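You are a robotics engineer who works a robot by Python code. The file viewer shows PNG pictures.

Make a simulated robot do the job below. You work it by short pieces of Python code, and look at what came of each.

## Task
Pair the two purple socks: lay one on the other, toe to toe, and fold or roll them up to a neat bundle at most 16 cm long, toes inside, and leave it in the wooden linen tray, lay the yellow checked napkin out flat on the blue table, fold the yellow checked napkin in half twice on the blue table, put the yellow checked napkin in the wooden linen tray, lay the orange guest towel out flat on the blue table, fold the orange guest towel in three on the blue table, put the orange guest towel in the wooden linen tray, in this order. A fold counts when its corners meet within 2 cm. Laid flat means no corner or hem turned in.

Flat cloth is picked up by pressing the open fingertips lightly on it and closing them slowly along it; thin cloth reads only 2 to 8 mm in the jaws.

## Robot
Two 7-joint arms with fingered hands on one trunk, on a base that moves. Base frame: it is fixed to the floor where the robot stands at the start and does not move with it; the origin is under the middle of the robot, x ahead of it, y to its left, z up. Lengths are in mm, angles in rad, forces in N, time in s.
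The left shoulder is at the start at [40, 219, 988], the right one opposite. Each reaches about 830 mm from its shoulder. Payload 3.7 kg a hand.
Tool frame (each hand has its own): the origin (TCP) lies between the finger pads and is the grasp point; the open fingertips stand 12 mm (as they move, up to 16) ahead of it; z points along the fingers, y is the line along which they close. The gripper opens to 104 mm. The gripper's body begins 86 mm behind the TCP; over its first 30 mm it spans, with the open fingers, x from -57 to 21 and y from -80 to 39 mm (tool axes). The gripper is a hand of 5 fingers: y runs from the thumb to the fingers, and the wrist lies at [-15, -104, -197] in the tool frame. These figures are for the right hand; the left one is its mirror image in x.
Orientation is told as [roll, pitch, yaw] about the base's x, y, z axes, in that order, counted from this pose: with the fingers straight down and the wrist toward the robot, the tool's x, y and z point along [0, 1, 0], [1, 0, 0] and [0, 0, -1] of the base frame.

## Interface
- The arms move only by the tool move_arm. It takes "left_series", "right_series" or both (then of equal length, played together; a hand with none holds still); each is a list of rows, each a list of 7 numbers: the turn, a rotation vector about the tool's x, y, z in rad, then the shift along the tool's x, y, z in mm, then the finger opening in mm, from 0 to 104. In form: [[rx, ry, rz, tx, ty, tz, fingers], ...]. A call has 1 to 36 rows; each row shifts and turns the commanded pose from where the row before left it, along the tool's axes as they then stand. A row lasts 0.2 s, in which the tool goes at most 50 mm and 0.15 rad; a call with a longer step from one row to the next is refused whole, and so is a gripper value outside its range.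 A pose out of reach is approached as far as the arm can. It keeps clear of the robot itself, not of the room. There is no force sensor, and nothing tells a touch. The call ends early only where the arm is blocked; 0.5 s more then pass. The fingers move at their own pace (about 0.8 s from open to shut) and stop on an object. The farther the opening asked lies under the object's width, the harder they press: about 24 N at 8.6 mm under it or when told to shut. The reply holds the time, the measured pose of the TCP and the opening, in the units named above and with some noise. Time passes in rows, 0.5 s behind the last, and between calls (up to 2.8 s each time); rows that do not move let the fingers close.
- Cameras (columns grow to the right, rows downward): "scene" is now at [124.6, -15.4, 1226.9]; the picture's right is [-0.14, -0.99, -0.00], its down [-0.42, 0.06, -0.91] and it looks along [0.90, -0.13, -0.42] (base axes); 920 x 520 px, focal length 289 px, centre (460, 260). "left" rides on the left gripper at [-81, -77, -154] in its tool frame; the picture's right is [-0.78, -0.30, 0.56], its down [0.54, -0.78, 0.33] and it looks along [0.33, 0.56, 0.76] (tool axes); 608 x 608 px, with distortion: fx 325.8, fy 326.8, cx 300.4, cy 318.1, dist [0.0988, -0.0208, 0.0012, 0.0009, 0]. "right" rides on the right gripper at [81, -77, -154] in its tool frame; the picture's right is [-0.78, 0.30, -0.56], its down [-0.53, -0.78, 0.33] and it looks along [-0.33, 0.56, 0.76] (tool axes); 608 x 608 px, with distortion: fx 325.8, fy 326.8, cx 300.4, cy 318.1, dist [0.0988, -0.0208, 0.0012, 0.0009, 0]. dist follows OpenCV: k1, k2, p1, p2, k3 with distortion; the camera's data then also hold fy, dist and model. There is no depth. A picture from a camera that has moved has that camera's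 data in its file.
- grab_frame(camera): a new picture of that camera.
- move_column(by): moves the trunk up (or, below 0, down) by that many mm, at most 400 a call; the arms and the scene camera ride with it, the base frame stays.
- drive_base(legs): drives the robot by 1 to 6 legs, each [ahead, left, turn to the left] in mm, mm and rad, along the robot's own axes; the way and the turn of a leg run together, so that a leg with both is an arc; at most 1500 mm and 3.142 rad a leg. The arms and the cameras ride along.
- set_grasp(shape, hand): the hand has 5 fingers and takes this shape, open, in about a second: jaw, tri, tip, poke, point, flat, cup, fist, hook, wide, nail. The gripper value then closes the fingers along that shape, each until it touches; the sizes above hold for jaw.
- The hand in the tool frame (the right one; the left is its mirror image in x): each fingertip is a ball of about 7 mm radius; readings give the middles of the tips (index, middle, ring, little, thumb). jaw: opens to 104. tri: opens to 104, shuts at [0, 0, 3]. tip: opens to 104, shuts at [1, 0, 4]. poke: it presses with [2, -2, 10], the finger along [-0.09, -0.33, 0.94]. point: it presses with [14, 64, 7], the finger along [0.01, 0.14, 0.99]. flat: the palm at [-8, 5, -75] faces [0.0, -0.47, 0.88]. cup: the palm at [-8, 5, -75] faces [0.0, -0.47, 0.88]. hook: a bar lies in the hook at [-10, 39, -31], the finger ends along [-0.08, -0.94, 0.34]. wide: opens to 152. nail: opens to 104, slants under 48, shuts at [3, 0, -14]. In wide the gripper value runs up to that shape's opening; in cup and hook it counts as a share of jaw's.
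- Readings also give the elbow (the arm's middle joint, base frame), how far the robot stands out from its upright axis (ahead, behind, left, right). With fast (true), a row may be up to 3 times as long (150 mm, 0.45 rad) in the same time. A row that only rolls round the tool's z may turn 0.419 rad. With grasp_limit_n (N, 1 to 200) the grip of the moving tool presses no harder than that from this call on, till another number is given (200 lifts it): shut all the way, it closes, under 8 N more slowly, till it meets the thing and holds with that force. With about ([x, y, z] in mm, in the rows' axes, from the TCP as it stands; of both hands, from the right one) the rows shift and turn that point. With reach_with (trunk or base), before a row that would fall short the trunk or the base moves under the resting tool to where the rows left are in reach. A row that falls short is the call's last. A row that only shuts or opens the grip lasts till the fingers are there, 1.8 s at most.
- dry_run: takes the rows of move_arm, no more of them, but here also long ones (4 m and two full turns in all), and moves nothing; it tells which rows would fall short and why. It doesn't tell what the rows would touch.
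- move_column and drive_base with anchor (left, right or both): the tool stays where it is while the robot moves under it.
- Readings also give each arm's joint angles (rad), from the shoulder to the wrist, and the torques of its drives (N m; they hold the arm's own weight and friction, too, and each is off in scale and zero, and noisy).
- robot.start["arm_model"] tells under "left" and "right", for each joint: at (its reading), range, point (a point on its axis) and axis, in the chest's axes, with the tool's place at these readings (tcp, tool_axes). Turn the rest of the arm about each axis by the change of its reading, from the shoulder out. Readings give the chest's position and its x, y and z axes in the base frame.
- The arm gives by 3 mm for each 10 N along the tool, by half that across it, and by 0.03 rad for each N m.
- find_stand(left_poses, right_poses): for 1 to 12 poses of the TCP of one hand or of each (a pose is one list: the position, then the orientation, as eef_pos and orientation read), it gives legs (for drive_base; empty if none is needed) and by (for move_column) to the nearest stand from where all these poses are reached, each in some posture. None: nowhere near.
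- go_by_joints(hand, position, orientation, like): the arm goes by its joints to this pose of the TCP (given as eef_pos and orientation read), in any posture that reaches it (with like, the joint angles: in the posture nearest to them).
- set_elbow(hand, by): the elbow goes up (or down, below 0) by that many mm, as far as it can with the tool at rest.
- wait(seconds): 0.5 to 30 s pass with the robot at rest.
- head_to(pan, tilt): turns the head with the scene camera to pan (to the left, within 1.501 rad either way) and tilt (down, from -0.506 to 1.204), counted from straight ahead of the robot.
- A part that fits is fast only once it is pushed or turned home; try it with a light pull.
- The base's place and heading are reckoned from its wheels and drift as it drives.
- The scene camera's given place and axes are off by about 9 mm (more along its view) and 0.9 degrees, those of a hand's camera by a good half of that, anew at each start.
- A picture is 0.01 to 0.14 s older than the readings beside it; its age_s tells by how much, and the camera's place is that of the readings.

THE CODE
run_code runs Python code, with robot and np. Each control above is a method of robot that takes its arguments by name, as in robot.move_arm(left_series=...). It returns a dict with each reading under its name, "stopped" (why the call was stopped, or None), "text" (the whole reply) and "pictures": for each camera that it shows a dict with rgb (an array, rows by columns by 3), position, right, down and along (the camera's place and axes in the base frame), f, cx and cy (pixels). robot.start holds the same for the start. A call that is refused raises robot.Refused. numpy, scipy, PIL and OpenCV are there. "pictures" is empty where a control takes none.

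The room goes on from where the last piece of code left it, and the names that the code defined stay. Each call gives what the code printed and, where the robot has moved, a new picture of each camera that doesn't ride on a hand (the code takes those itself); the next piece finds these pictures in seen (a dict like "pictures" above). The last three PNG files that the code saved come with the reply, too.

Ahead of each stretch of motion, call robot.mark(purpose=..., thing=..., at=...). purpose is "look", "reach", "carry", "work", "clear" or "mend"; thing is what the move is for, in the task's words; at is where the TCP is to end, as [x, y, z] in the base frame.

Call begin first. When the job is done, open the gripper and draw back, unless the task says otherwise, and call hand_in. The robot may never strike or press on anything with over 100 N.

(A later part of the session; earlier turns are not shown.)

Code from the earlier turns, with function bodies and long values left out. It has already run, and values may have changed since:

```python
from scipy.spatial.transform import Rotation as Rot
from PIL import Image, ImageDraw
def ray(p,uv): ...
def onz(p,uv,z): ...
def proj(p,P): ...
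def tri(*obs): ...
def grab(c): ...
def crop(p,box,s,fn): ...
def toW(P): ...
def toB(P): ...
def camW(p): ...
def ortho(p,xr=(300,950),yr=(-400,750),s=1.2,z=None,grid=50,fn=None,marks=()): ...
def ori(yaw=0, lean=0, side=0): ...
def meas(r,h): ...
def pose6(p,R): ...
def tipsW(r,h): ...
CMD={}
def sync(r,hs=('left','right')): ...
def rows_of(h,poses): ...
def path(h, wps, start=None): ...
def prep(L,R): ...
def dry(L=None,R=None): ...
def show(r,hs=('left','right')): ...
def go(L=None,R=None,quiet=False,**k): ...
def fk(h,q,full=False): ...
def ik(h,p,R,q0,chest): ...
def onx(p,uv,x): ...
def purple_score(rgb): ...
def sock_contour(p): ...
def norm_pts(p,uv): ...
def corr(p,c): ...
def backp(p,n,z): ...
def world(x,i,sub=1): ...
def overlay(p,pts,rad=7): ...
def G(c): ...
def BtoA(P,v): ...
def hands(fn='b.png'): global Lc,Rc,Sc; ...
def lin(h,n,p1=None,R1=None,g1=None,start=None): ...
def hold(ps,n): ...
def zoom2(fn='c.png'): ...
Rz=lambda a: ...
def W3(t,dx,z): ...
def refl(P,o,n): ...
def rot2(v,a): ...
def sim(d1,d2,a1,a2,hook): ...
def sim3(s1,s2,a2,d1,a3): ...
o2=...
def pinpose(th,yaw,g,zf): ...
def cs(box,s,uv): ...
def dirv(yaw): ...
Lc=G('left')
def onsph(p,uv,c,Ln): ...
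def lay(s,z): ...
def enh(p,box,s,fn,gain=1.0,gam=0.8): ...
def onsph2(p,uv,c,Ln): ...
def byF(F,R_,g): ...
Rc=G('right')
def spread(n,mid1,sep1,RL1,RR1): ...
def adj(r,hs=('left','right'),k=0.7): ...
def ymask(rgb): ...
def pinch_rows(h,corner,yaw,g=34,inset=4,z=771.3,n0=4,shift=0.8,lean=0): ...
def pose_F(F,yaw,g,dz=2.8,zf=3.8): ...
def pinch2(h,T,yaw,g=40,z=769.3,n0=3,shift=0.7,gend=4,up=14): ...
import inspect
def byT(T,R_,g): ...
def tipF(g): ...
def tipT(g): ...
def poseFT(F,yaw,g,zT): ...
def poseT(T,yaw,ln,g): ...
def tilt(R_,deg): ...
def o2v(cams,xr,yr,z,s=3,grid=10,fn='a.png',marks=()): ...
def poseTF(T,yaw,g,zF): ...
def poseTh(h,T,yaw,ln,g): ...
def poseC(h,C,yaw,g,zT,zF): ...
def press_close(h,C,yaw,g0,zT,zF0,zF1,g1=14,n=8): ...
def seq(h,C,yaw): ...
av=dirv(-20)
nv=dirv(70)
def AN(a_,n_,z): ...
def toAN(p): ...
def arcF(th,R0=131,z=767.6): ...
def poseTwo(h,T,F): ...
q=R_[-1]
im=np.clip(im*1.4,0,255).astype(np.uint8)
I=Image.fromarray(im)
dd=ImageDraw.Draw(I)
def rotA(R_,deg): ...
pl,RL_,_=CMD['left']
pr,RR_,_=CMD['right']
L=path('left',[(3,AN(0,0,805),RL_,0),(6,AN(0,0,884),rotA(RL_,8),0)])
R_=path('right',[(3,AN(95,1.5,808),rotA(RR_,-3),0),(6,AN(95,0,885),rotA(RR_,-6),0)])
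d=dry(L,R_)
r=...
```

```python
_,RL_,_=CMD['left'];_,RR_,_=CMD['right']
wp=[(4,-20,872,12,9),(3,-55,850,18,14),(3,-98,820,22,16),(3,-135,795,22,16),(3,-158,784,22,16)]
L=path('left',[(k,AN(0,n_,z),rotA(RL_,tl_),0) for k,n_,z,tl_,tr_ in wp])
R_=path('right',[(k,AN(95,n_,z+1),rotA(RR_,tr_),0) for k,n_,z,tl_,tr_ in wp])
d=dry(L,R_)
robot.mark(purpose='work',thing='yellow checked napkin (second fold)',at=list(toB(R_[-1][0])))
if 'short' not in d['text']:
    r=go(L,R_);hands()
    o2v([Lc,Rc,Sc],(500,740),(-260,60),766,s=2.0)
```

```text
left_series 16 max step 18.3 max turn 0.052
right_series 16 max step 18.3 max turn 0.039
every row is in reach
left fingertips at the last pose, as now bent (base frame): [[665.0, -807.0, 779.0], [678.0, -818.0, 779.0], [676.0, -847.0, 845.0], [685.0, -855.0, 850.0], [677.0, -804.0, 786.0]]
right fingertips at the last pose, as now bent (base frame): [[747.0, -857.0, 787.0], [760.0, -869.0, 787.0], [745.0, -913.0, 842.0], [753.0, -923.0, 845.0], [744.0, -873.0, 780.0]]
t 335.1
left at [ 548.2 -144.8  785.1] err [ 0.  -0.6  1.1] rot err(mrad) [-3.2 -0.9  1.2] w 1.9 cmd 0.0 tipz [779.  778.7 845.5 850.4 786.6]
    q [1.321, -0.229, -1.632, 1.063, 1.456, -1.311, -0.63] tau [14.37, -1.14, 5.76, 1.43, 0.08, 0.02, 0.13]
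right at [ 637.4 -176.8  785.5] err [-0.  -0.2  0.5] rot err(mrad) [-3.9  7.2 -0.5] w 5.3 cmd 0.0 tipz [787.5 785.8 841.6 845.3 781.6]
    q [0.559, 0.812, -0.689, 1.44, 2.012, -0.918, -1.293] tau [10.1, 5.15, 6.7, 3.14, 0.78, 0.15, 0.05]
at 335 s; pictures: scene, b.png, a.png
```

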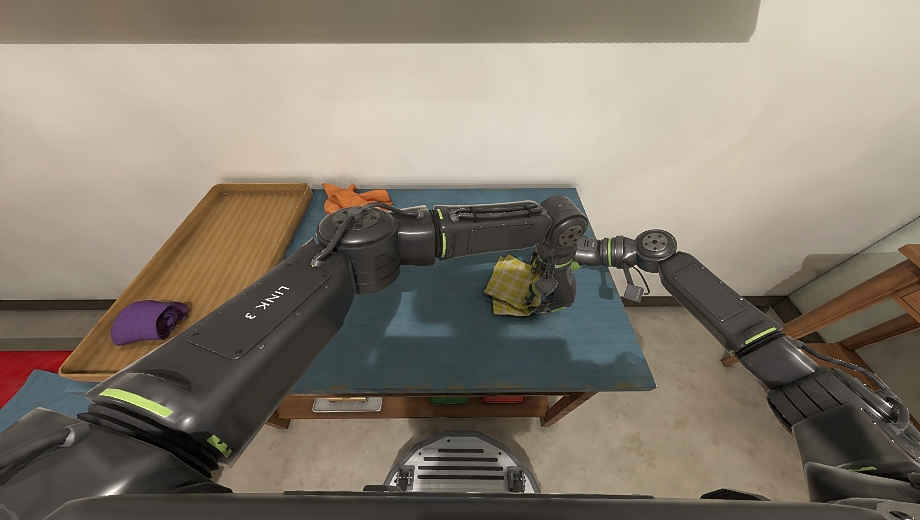

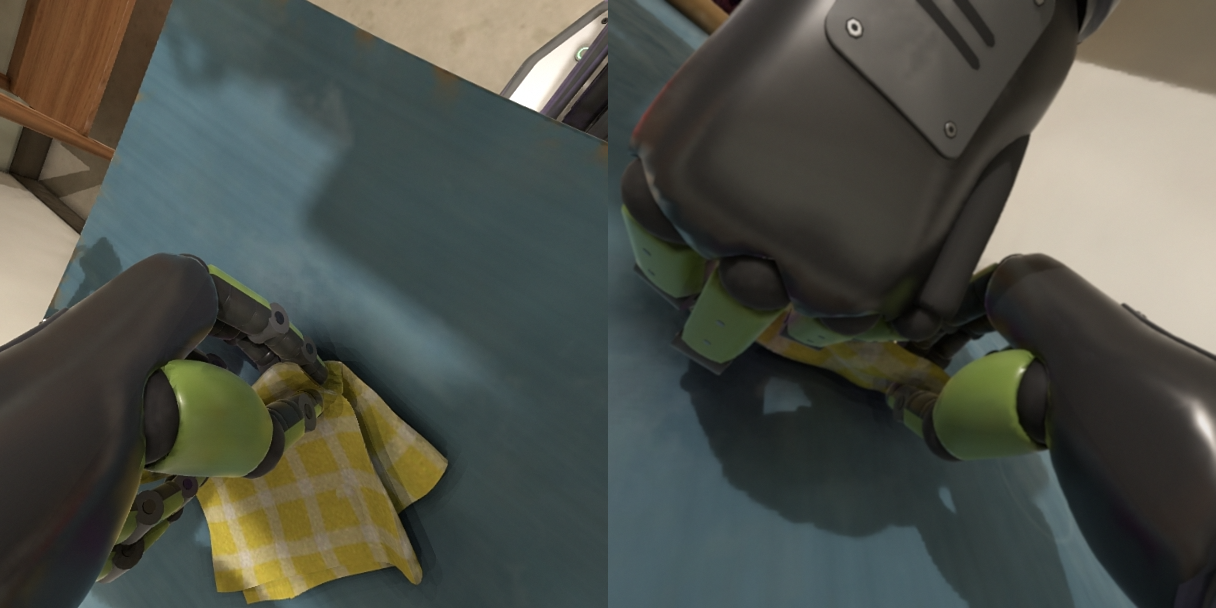

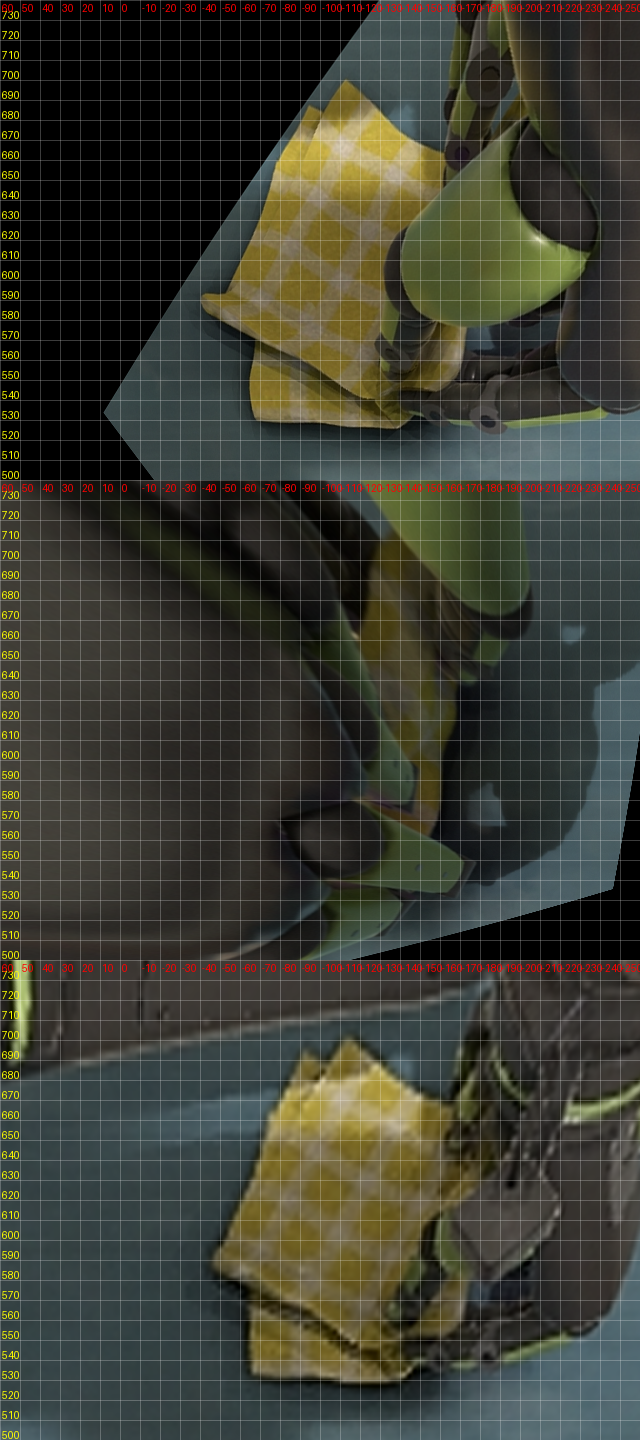

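```python
pl,RL_,_=CMD['left']
L=path('left',[(3,pl+[0,0,1]+2*nv,None,30),(3,pl+[0,0,30]-10*av+6*nv,None,40),(8,(548,-70,850),ori(-75,0),40)])
d=dry(L=L)
robot.mark(purpose='mend',thing='yellow checked napkin (skewed second fold)',at=list(toB(L[-1][0])))
if 'short' not in d['text']:
    r=go(L=L);hands()
    o2v([Lc,Rc,Sc],(490,730),(-240,20),768,s=2.0)
```

```text
left_series 14 max step 13.2 max turn 0.097
every row is in reach
left fingertips at the last pose, as now bent (base frame): [[689.0, -745.0, 847.0], [706.0, -746.0, 847.0], [724.0, -737.0, 917.0], [736.0, -737.0, 922.0], [698.0, -733.0, 849.0]]
t 339.2
left at [547.8 -69.4 851.7] err [-0.2  0.6  1.7] rot err(mrad) [-6.1  3.5 -0. ] w 39.0 cmd 40.0 tipz [847.6 848.  906.1 912.2 848.4]
    q [1.237, 0.38, -1.429, 1.791, 1.227, -1.0, 0.077] tau [13.09, 0.46, 6.96, 1.92, -0.35, 0.62, 0.0]
at 339 s; pictures: scene, b.png, a.png
```

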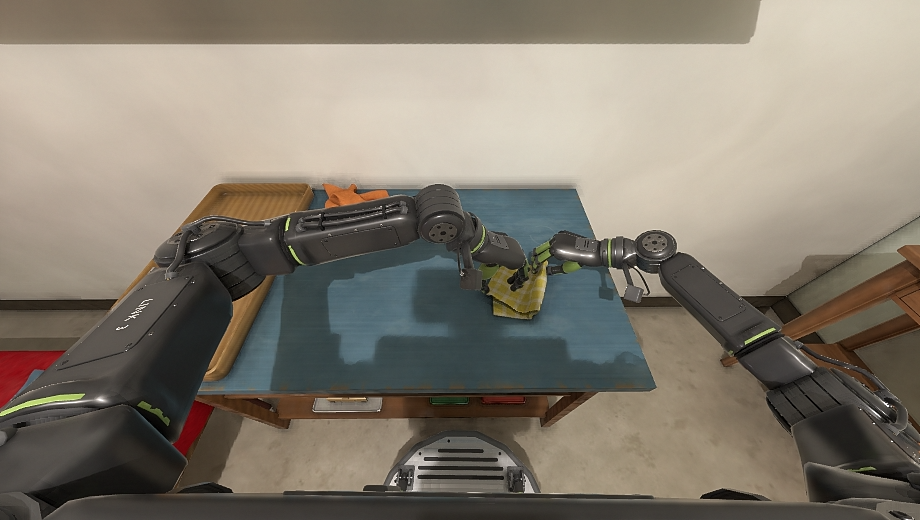

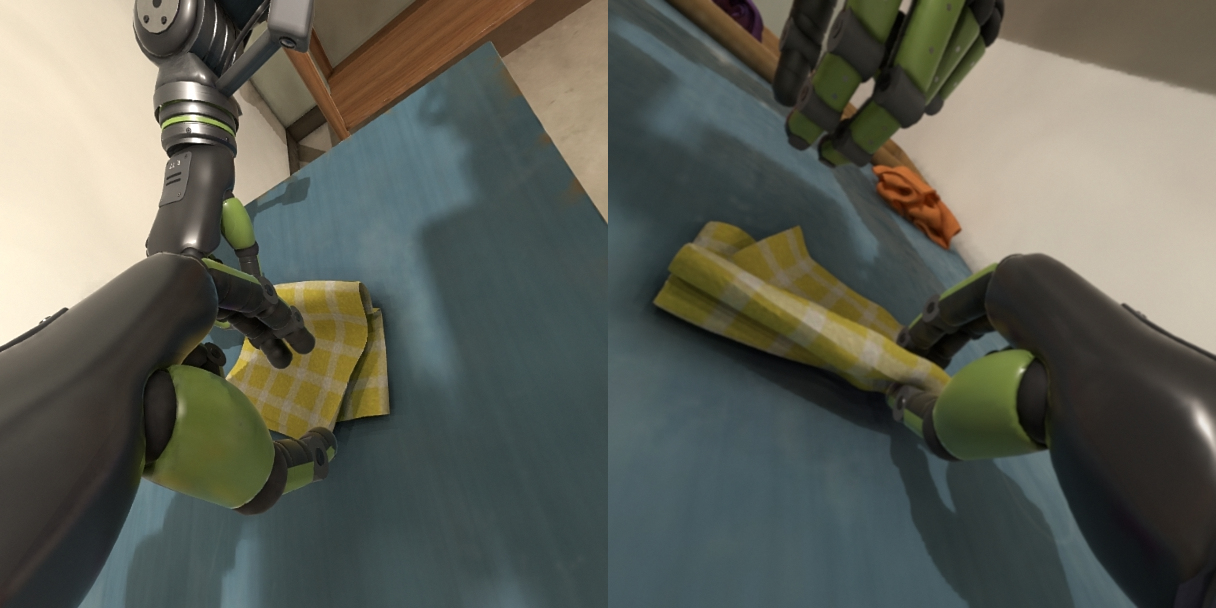

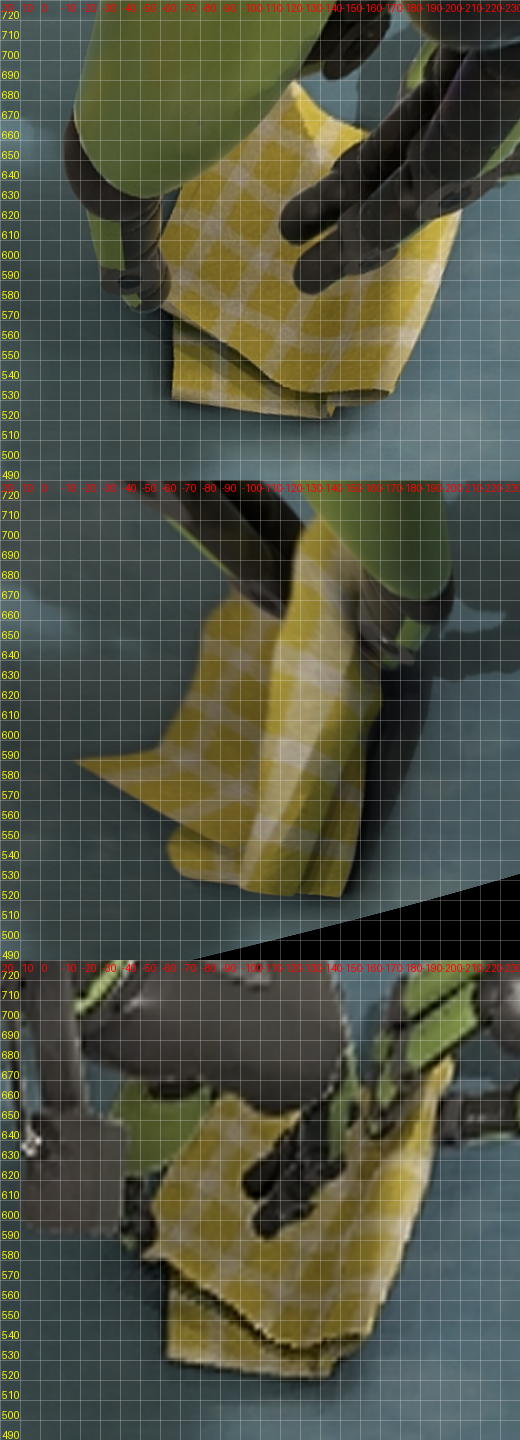

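```python
Image.fromarray(Sc['rgb']).crop((470,255,560,330)).resize((1260,1050),Image.BICUBIC).save('c.png')
enh(Rc,(30,200,300,400),4,'a.png',gain=1.8)
print(tri((Rc,(192,226)),(Sc,(484.5,292))))
print(tri((Rc,(100,222)),(Lc,(389,414))), tri((Rc,(45,302)),(Lc,(380,308))),tri((Rc,(62,268)),(Lc,(358,281))))
print(Rc['position'],Lc['position'])
```

```text
(array([580.7, -46.8, 780.5]), [1.3, 1.3])
(array([532. , -66.2, 763.9]), [0.0, 0.0]) (array([ 521.7, -146.6,  765.2]), [0.0, 0.0]) (array([ 523. , -158.7,  794.9]), [2.1, 2.1])
[ 515.4 -274.9  885. ] [454.9 -25.5 997.4]
at 339 s; pictures: c.png, a.png
```

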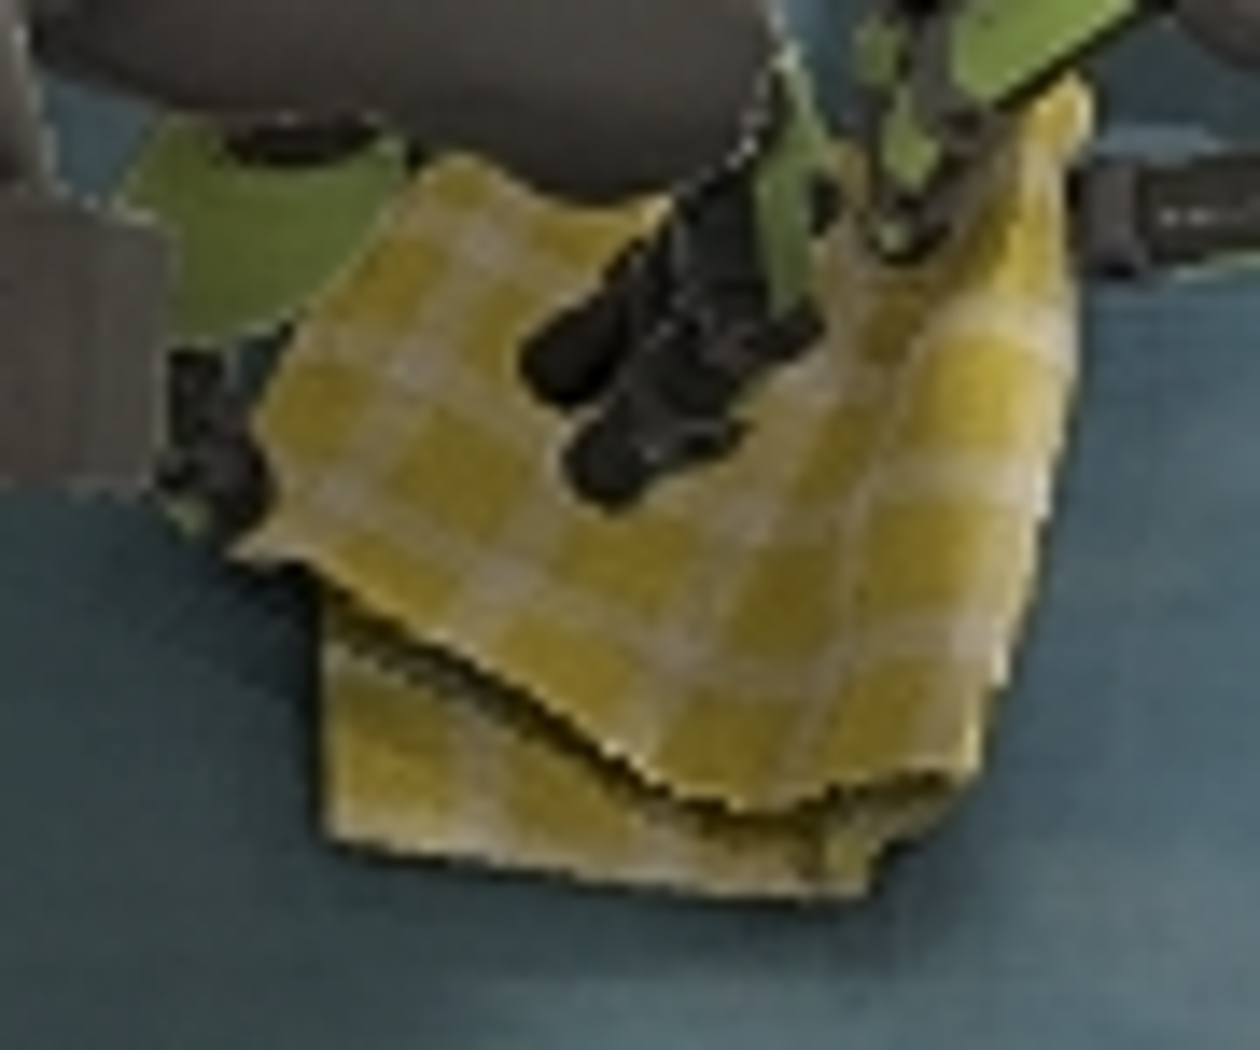

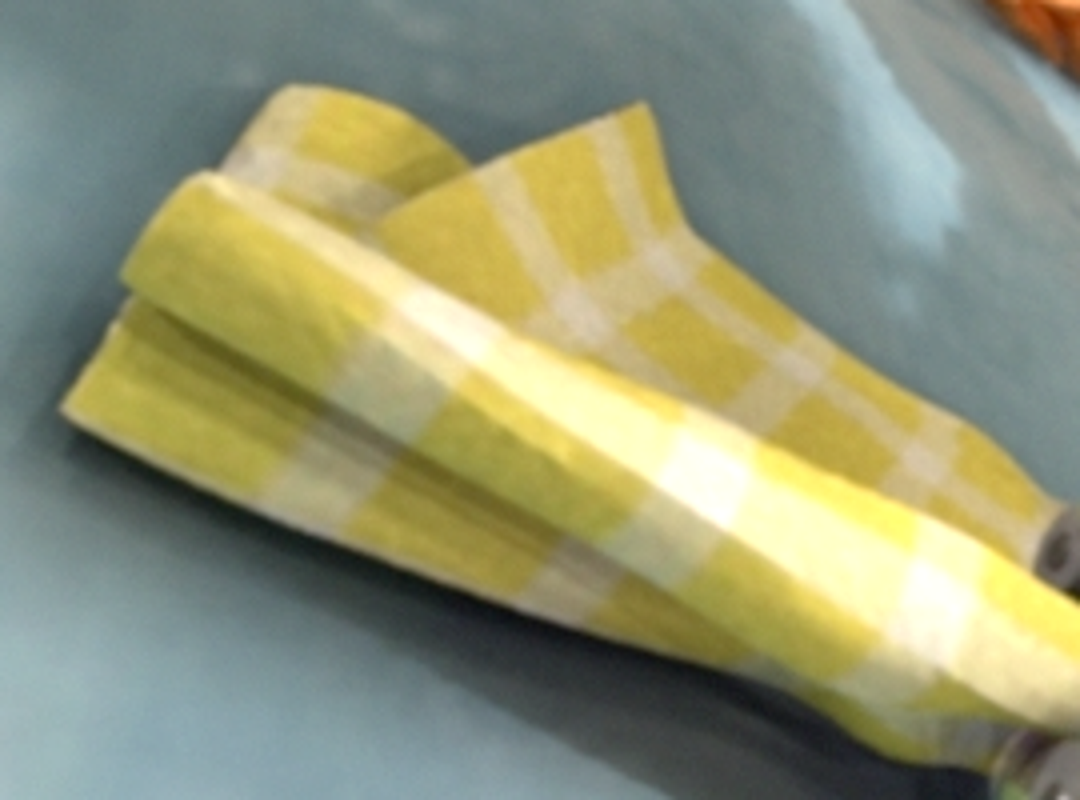

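```python
enh(Lc,(300,270,410,370),10,'c.png',gain=1.5)
enh(Rc,(30,205,160,335),8,'a.png',gain=1.8)
```

```text
at 339 s; pictures: c.png, a.png
```

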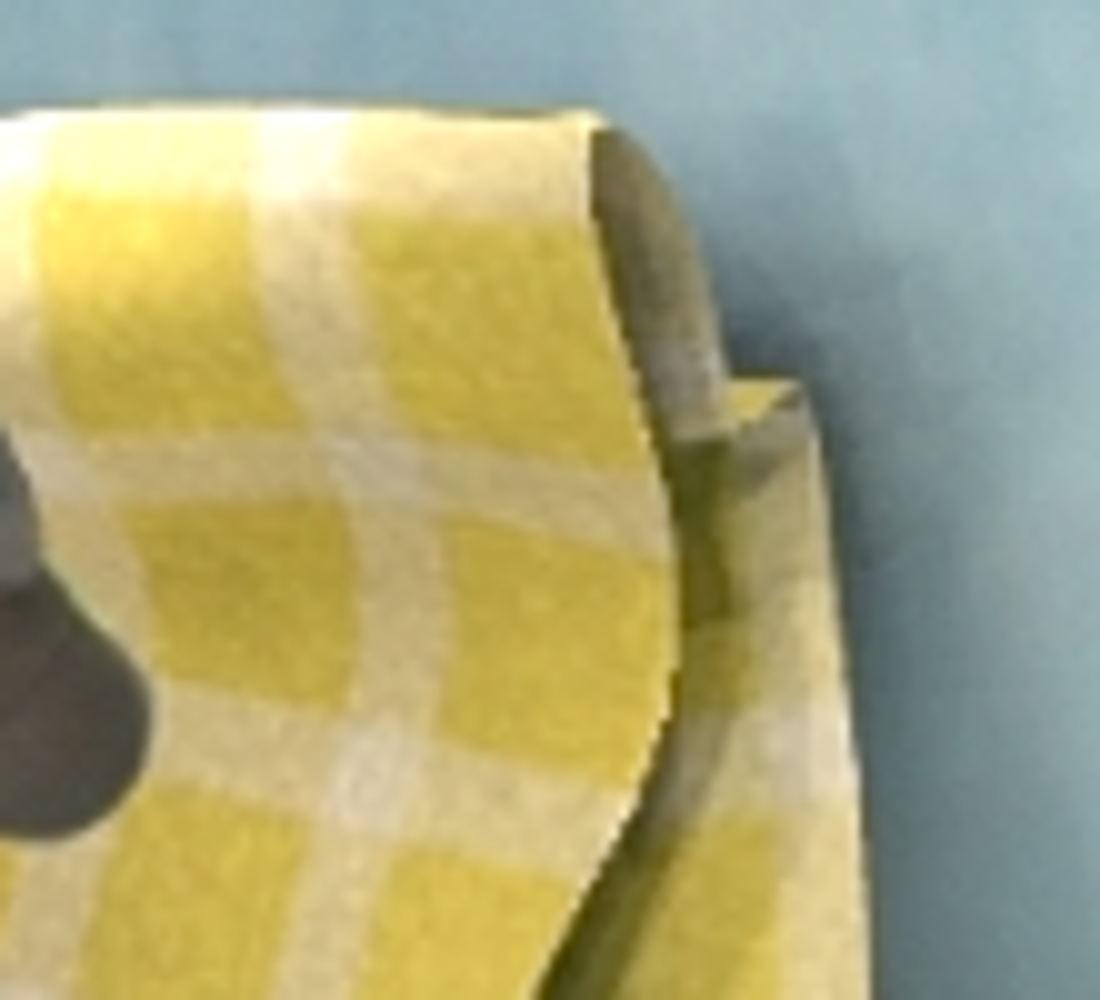

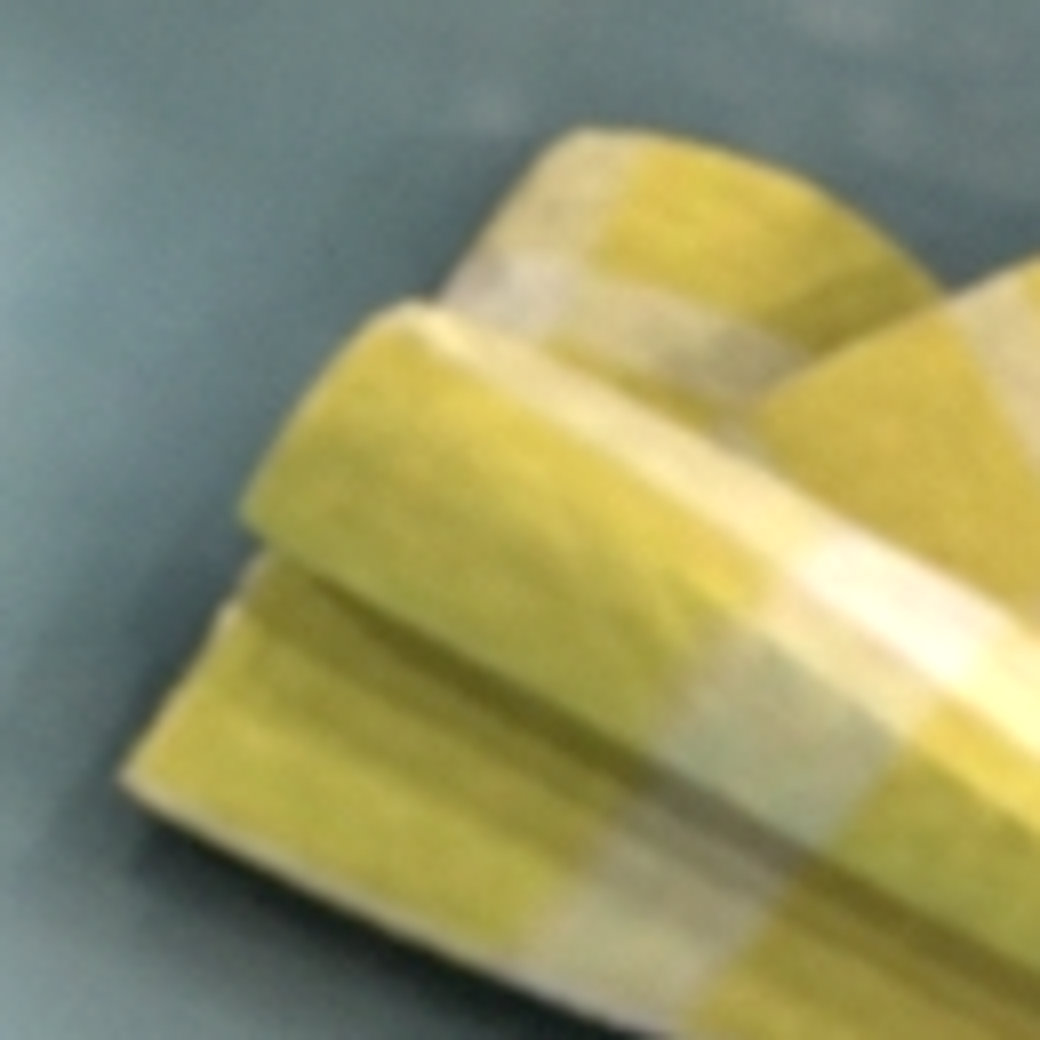

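```python
c5a=tri((Lc,(359,286)),(Rc,(82,243)));c5b=tri((Lc,(330,285)),(Rc,(140,279)));print(c5a,c5b)
print('K1',tri((Lc,(366,287)),(Rc,(60,269))),'Z',tri((Lc,(372.5,313)),(Rc,(59,281))))
print('c4',onsph(Lc,(367,321),c5a[0],29.5) if True else 0)
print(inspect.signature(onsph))
for z in (780,785,790): print(z,onz(Lc,(367,321),z),onz(Lc,(338,317),z),onz(Lc,(361,353),z-8))
print(CMD['right'][0],tipsW(r,'right')[[0,1,4]])
```

```text
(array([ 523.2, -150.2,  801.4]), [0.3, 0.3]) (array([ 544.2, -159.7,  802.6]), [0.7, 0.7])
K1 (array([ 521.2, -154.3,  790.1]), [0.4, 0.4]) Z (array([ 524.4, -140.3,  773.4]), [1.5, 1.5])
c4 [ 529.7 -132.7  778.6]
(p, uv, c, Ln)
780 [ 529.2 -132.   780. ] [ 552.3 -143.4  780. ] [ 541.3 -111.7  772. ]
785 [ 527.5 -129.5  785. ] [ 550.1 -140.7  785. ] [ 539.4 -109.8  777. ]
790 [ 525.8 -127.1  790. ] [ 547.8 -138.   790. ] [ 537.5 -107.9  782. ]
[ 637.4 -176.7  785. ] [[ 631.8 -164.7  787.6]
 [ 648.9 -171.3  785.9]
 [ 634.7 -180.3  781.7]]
at 339 s; pictures: none, as the robot has not moved
```

```python
adj(r,('left',))
Rp=rotA(ori(-110),32);C=np.array([538.5,-151,789.0]);zt=Rp[:,2]
pP=C-Rp@[0,0,3.7]
L=path('left',[(5,pP-zt*55+[0,12,4],rotA(ori(-100),20),30),(3,pP-zt*28,Rp,28),(3,pP,Rp,26)])
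L+=lin('left',4,None,None,6,start=L[-1]);L+=hold(lin('left',1,None,None,0,start=L[-1]),1)
d=dry(L=L)
robot.mark(purpose='mend',thing='yellow checked napkin (ridge, near end)',at=list(toB(pP)))
if 'short' not in d['text']:
    r=go(L=L,grasp_limit_n=14);hands()
    enh(Lc,(220,310,460,550),4,'c.png',gain=1.5)
```

```text
left_series 17 max step 27.4 max turn 0.112
every row is in reach
left fingertips at the last pose, as now bent (base frame): [[641.0, -826.0, 774.0], [655.0, -837.0, 774.0], [666.0, -849.0, 842.0], [674.0, -857.0, 848.0], [677.0, -796.0, 803.0]]
t 344.2
left at [ 539.4 -153.7  791. ] err [ 1.6 -0.8 -1.1] rot err(mrad) [2.9 0.7 0.9] w 9.7 cmd 0.0 tipz [782.6 782.4 848.1 853.8 793.1]
    q [1.321, -0.304, -1.637, 1.019, 1.408, -1.381, -0.586] tau [13.52, -1.77, 5.5, 1.58, -0.04, 0.13, 0.08]
at 344 s; pictures: scene, b.png, c.png
```

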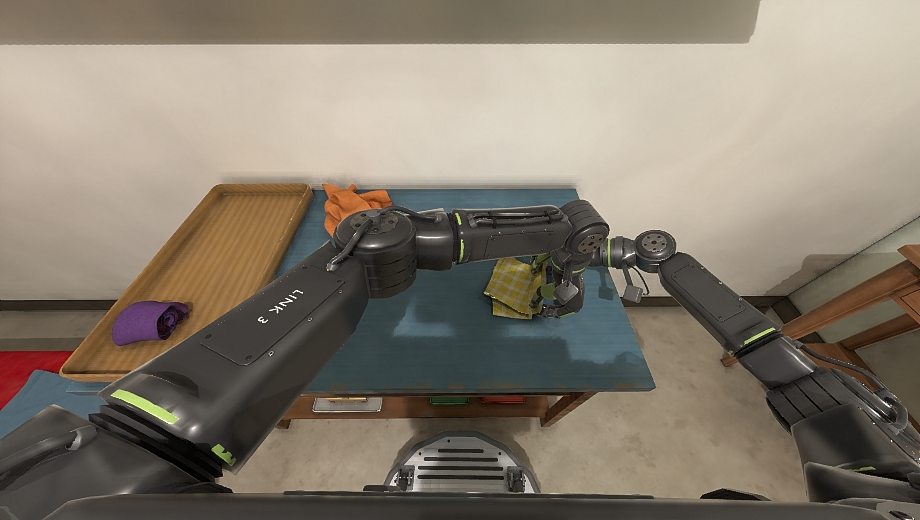

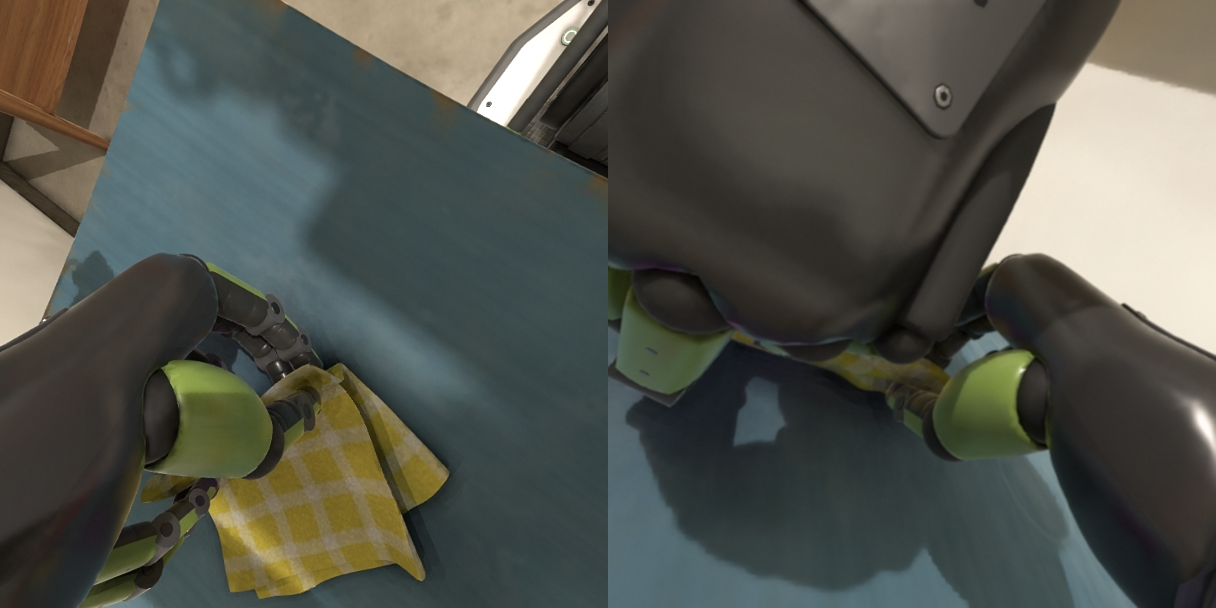

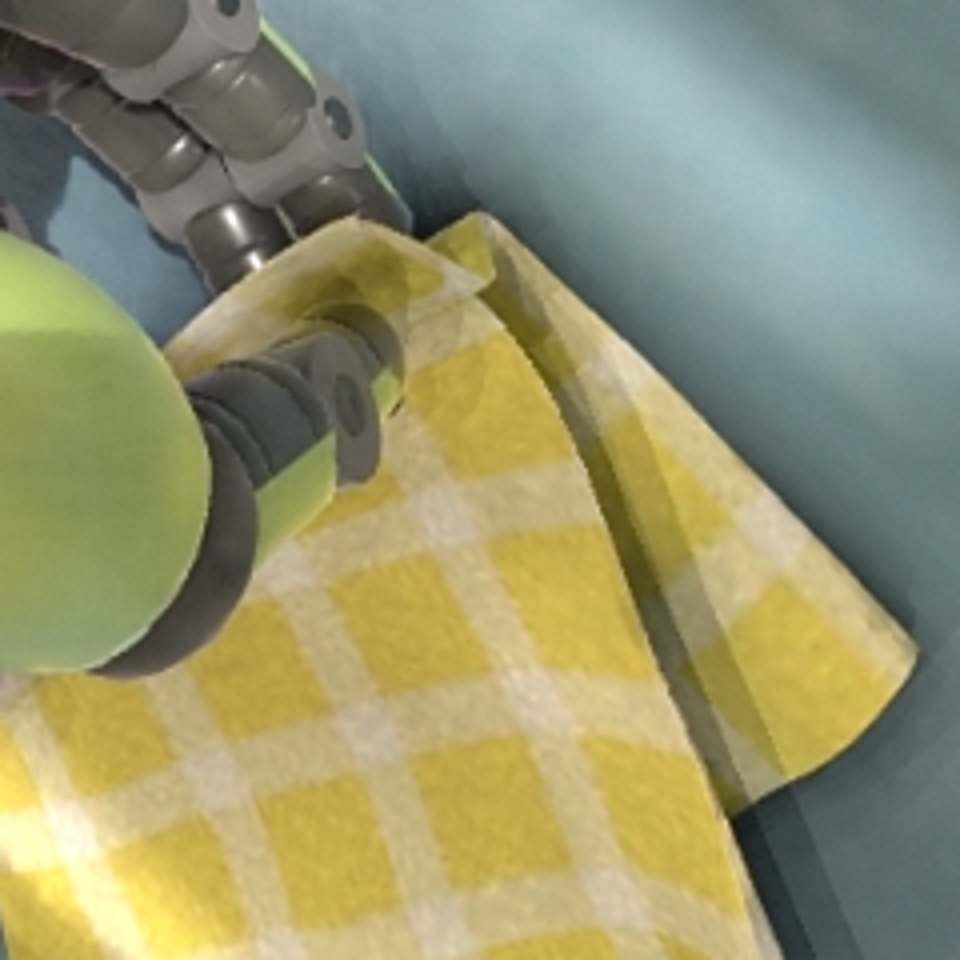

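```python
adj(r,('left',),k=0.5)
pl,RL_,_=CMD['left'];pr,RR_,_=CMD['right'];print(toAN(pl),toAN(pr))
L=path('left',[(3,AN(-3,-140,835),rotA(RL_,-6),0),(4,AN(-2,-80,890),rotA(RL_,-16),0),(5,AN(-2,10,900),rotA(RL_,-22),0)])
R_=path('right',[(3,AN(95,-136,820),rotA(RR_,-7),0),(4,AN(95,-80,871),rotA(RR_,-18),0),(5,AN(95,10,880),rotA(RR_,-24),0)])
d=dry(L,R_)
robot.mark(purpose='mend',thing='yellow checked napkin (second fold laid again)',at=list(toB(R_[-1][0])))
if 'short' not in d['text']:
    r=go(L,R_);hands()
    Image.fromarray(Sc['rgb']).crop((380,190,560,330)).resize((1260,980),Image.BICUBIC).save('c.png')
```

```text
[  -5.9 -169.8  791.6] [  95. -158.  785.]
left_series 12 max step 22.5 max turn 0.044
right_series 12 max step 21.4 max turn 0.048
every row is in reach
left fingertips at the last pose, as now bent (base frame): [[765.0, -681.0, 895.0], [778.0, -692.0, 895.0], [794.0, -698.0, 964.0], [803.0, -705.0, 970.0], [781.0, -673.0, 900.0]]
right fingertips at the last pose, as now bent (base frame): [[853.0, -726.0, 878.0], [867.0, -738.0, 877.0], [868.0, -762.0, 946.0], [876.0, -771.0, 951.0], [850.0, -743.0, 878.0]]
t 347.9
left at [602.5  15.2 899.6] err [-1.2  0.8 -0.4] rot err(mrad) [-3.2  2.2  4.1] w 8.1 cmd 0.0 tipz [894.4 894.5 964.1 969.5 899.7]
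    q [1.349, 0.346, -1.278, 1.421, 1.695, -1.449, -0.888] tau [16.12, 0.27, 7.03, 1.51, 0.28, 0.37, 0.07]
right at [694.9 -16.5 881. ] err [0.  2.3 1. ] rot err(mrad) [-0.7 -1.   0.6] w 4.5 cmd 0.0 tipz [879.  877.8 946.3 951.2 879.2]
    q [1.161, 0.412, -1.073, 1.349, 1.429, -1.121, -0.468] tau [13.97, -0.03, 7.38, 2.67, 0.38, 0.63, -0.03]
at 348 s; pictures: scene, b.png, c.png
```

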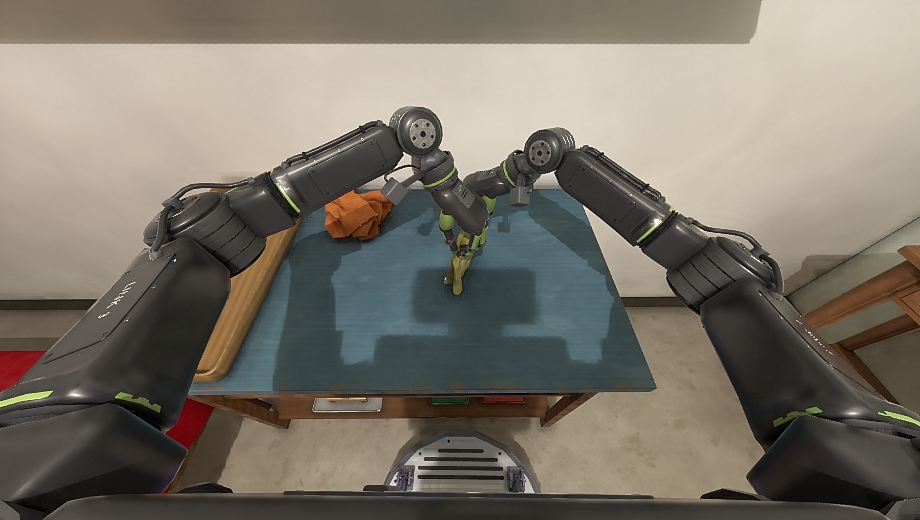

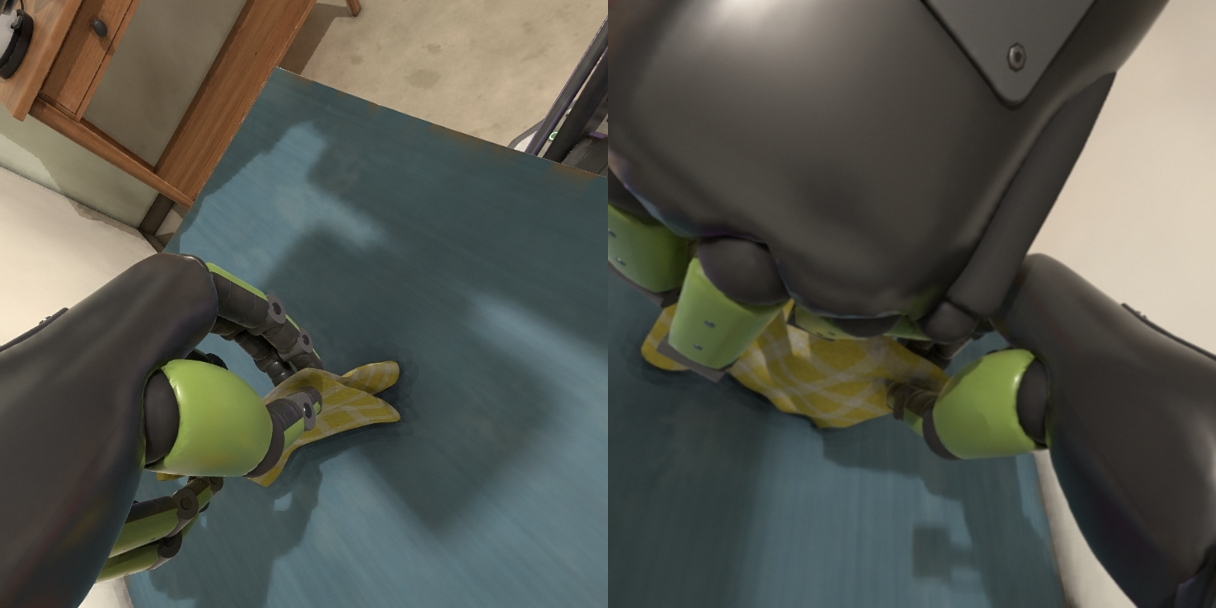

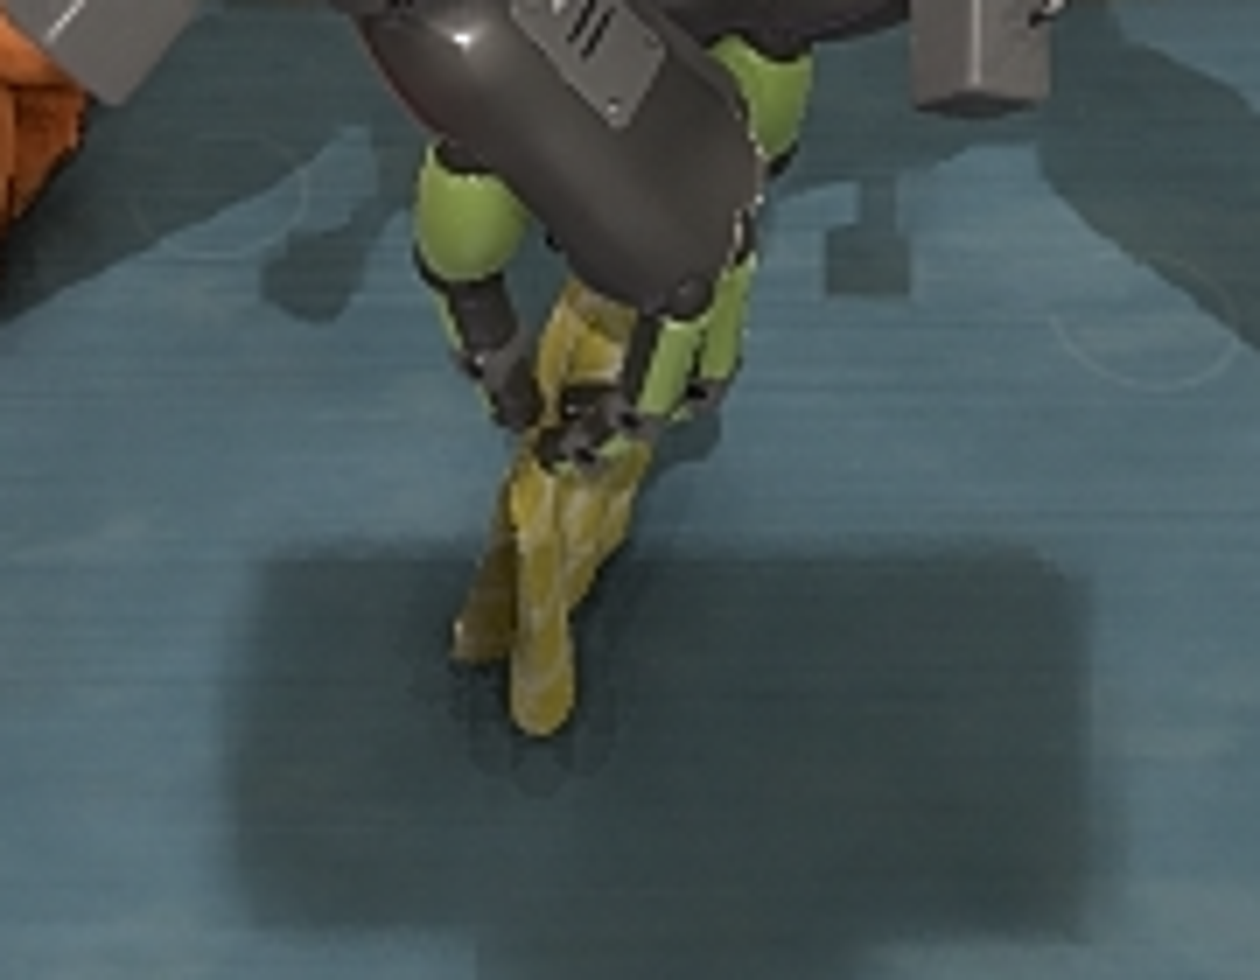

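```python
a1=tri((Lc,(400,416)),(Sc,(445.7,283.6)));a2=tri((Lc,(399,367)),(Sc,(457,294.7)))
print(toAN(a1[0]),a1[1],toAN(a2[0]),a2[1],toAN(meas(r,'left')[0]),toAN(meas(r,'right')[0]))
print(tri((Rc,(36,360)),(Lc,(399,367)),(Sc,(457,294.7))))
enh(Lc,(220,330,440,510),5,'c.png',gain=1.5);enh(Rc,(20,280,340,450),4,'a.png',gain=1.8)
```

```text
[-14.2  34.9 780.1] [1.3, 1.3] [-32.    1.2 778.4] [1.9, 1.9] [ -3.4  10.3 899.6] [ 94.2  12.2 881. ]
(array([575.4,  13.9, 769.4]), [3.2, 3.4, 3.3])
at 348 s; pictures: c.png, a.png
```

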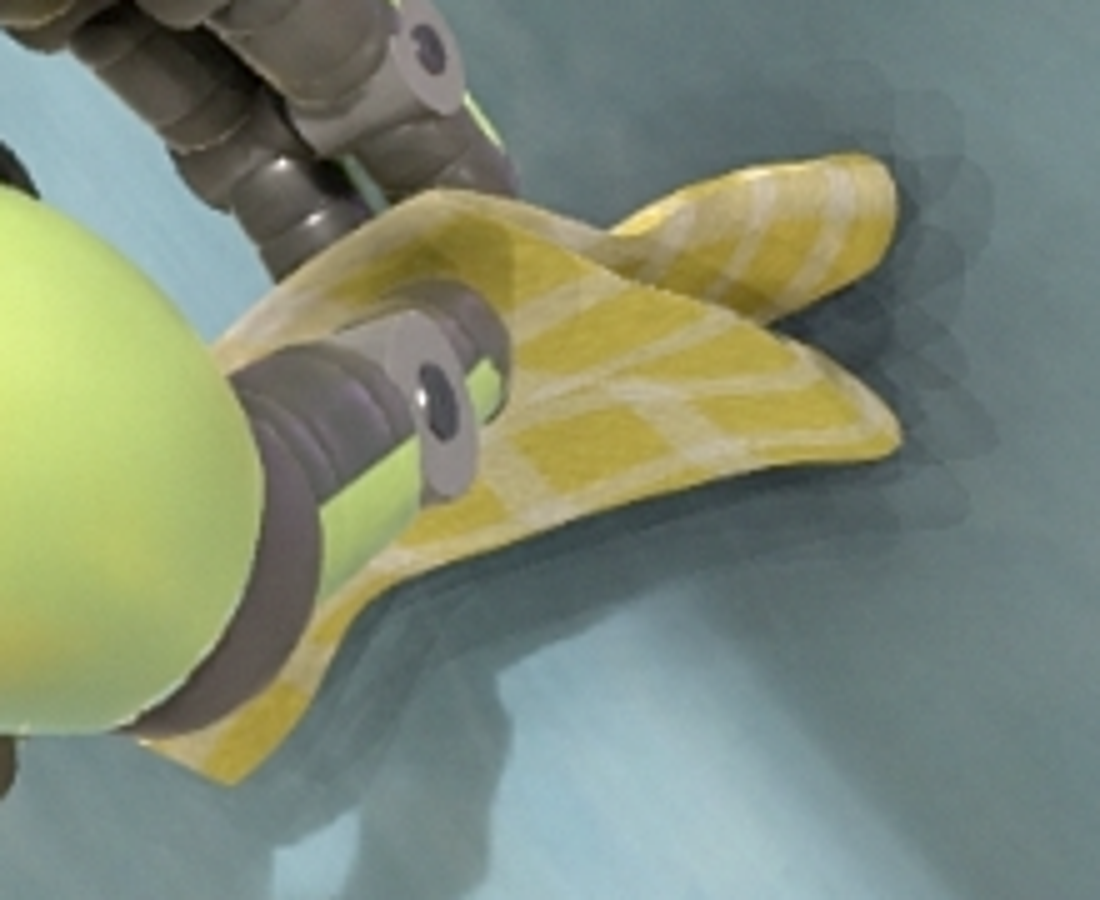

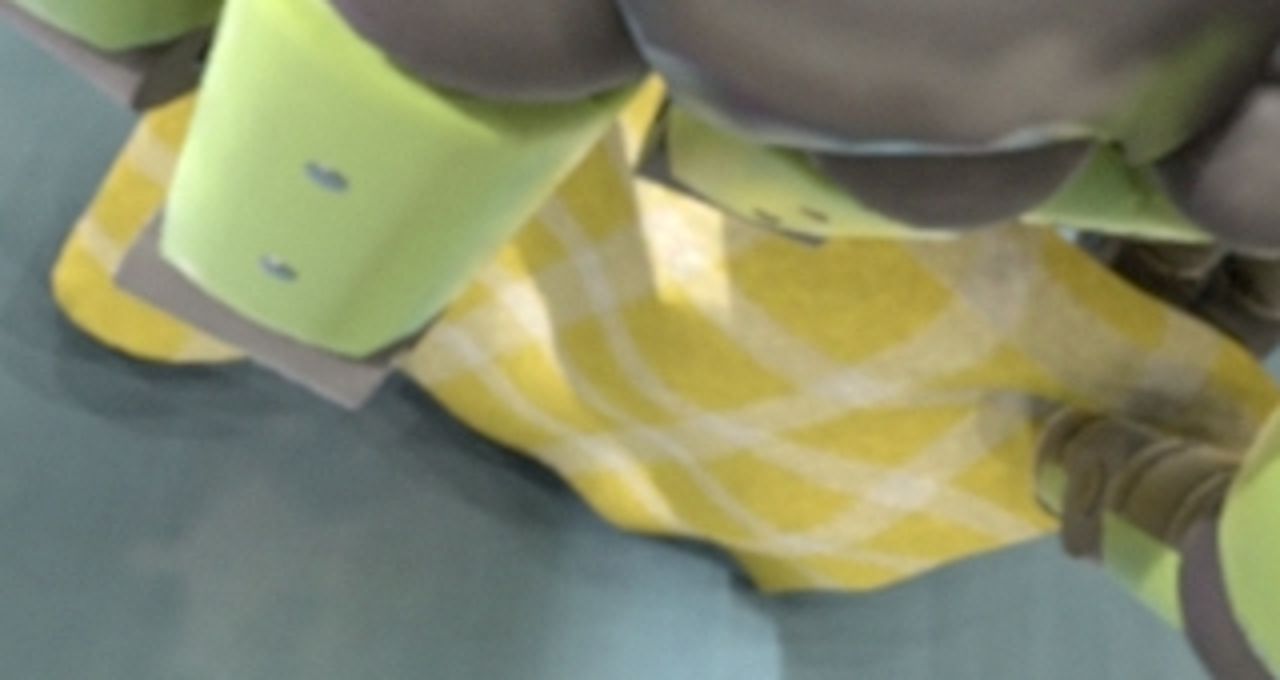

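```python
_,RL_,_=CMD['left'];_,RR_,_=CMD['right']
wp=[(4,-10,889,869,10,10),(3,-45,867,848,14,14),(3,-90,835,818,14,14),(3,-128,808,794,12,12),(2,-145,799,784,10,8)]
L=path('left',[(k,AN(-2,n_-(6 if i==4 else 2),zl),rotA(RL_,tl_),0) for i,(k,n_,zl,zr,tl_,tr_) in enumerate(wp)])
R_=path('right',[(k,AN(95,n_,zr),rotA(RR_,tr_),0) for k,n_,zl,zr,tl_,tr_ in wp])
d=dry(L,R_)
if 'short' not in d['text']:
    r=go(L,R_);hands()
    o2v([Lc,Sc],(500,740),(-260,60),766,s=2.4)
```

```text
left_series 15 max step 19.3 max turn 0.044
right_series 15 max step 19.0 max turn 0.044
every row is in reach
left fingertips at the last pose, as now bent (base frame): [[665.0, -805.0, 793.0], [677.0, -816.0, 793.0], [684.0, -833.0, 862.0], [693.0, -841.0, 867.0], [679.0, -798.0, 800.0]]
right fingertips at the last pose, as now bent (base frame): [[755.0, -846.0, 783.0], [769.0, -858.0, 782.0], [764.0, -889.0, 848.0], [772.0, -898.0, 853.0], [752.0, -863.0, 781.0]]
t 352.2
left at [ 548.8 -136.1  798.4] err [ 0.1  0.8 -0.6] rot err(mrad) [-4.1 -1.5  2.9] w 8.0 cmd 0.0 tipz [791.5 792.4 860.7 866.2 799.4]
    q [1.272, -0.112, -1.515, 1.19, 1.438, -1.297, -0.649] tau [14.78, -1.29, 6.1, 2.41, 0.06, 0.32, 0.16]
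right at [ 642.  -165.1  783. ] err [ 0.1 -0.6 -1. ] rot err(mrad) [-0.8  3.3  1.3] w 4.4 cmd 0.0 tipz [782.3 780.9 846.4 850.9 780.4]
    q [0.759, 0.803, -0.894, 1.51, 1.684, -0.946, -0.915] tau [10.58, 4.28, 7.24, 2.59, 0.51, 0.41, 0.07]
at 352 s; pictures: scene, b.png, a.png
```

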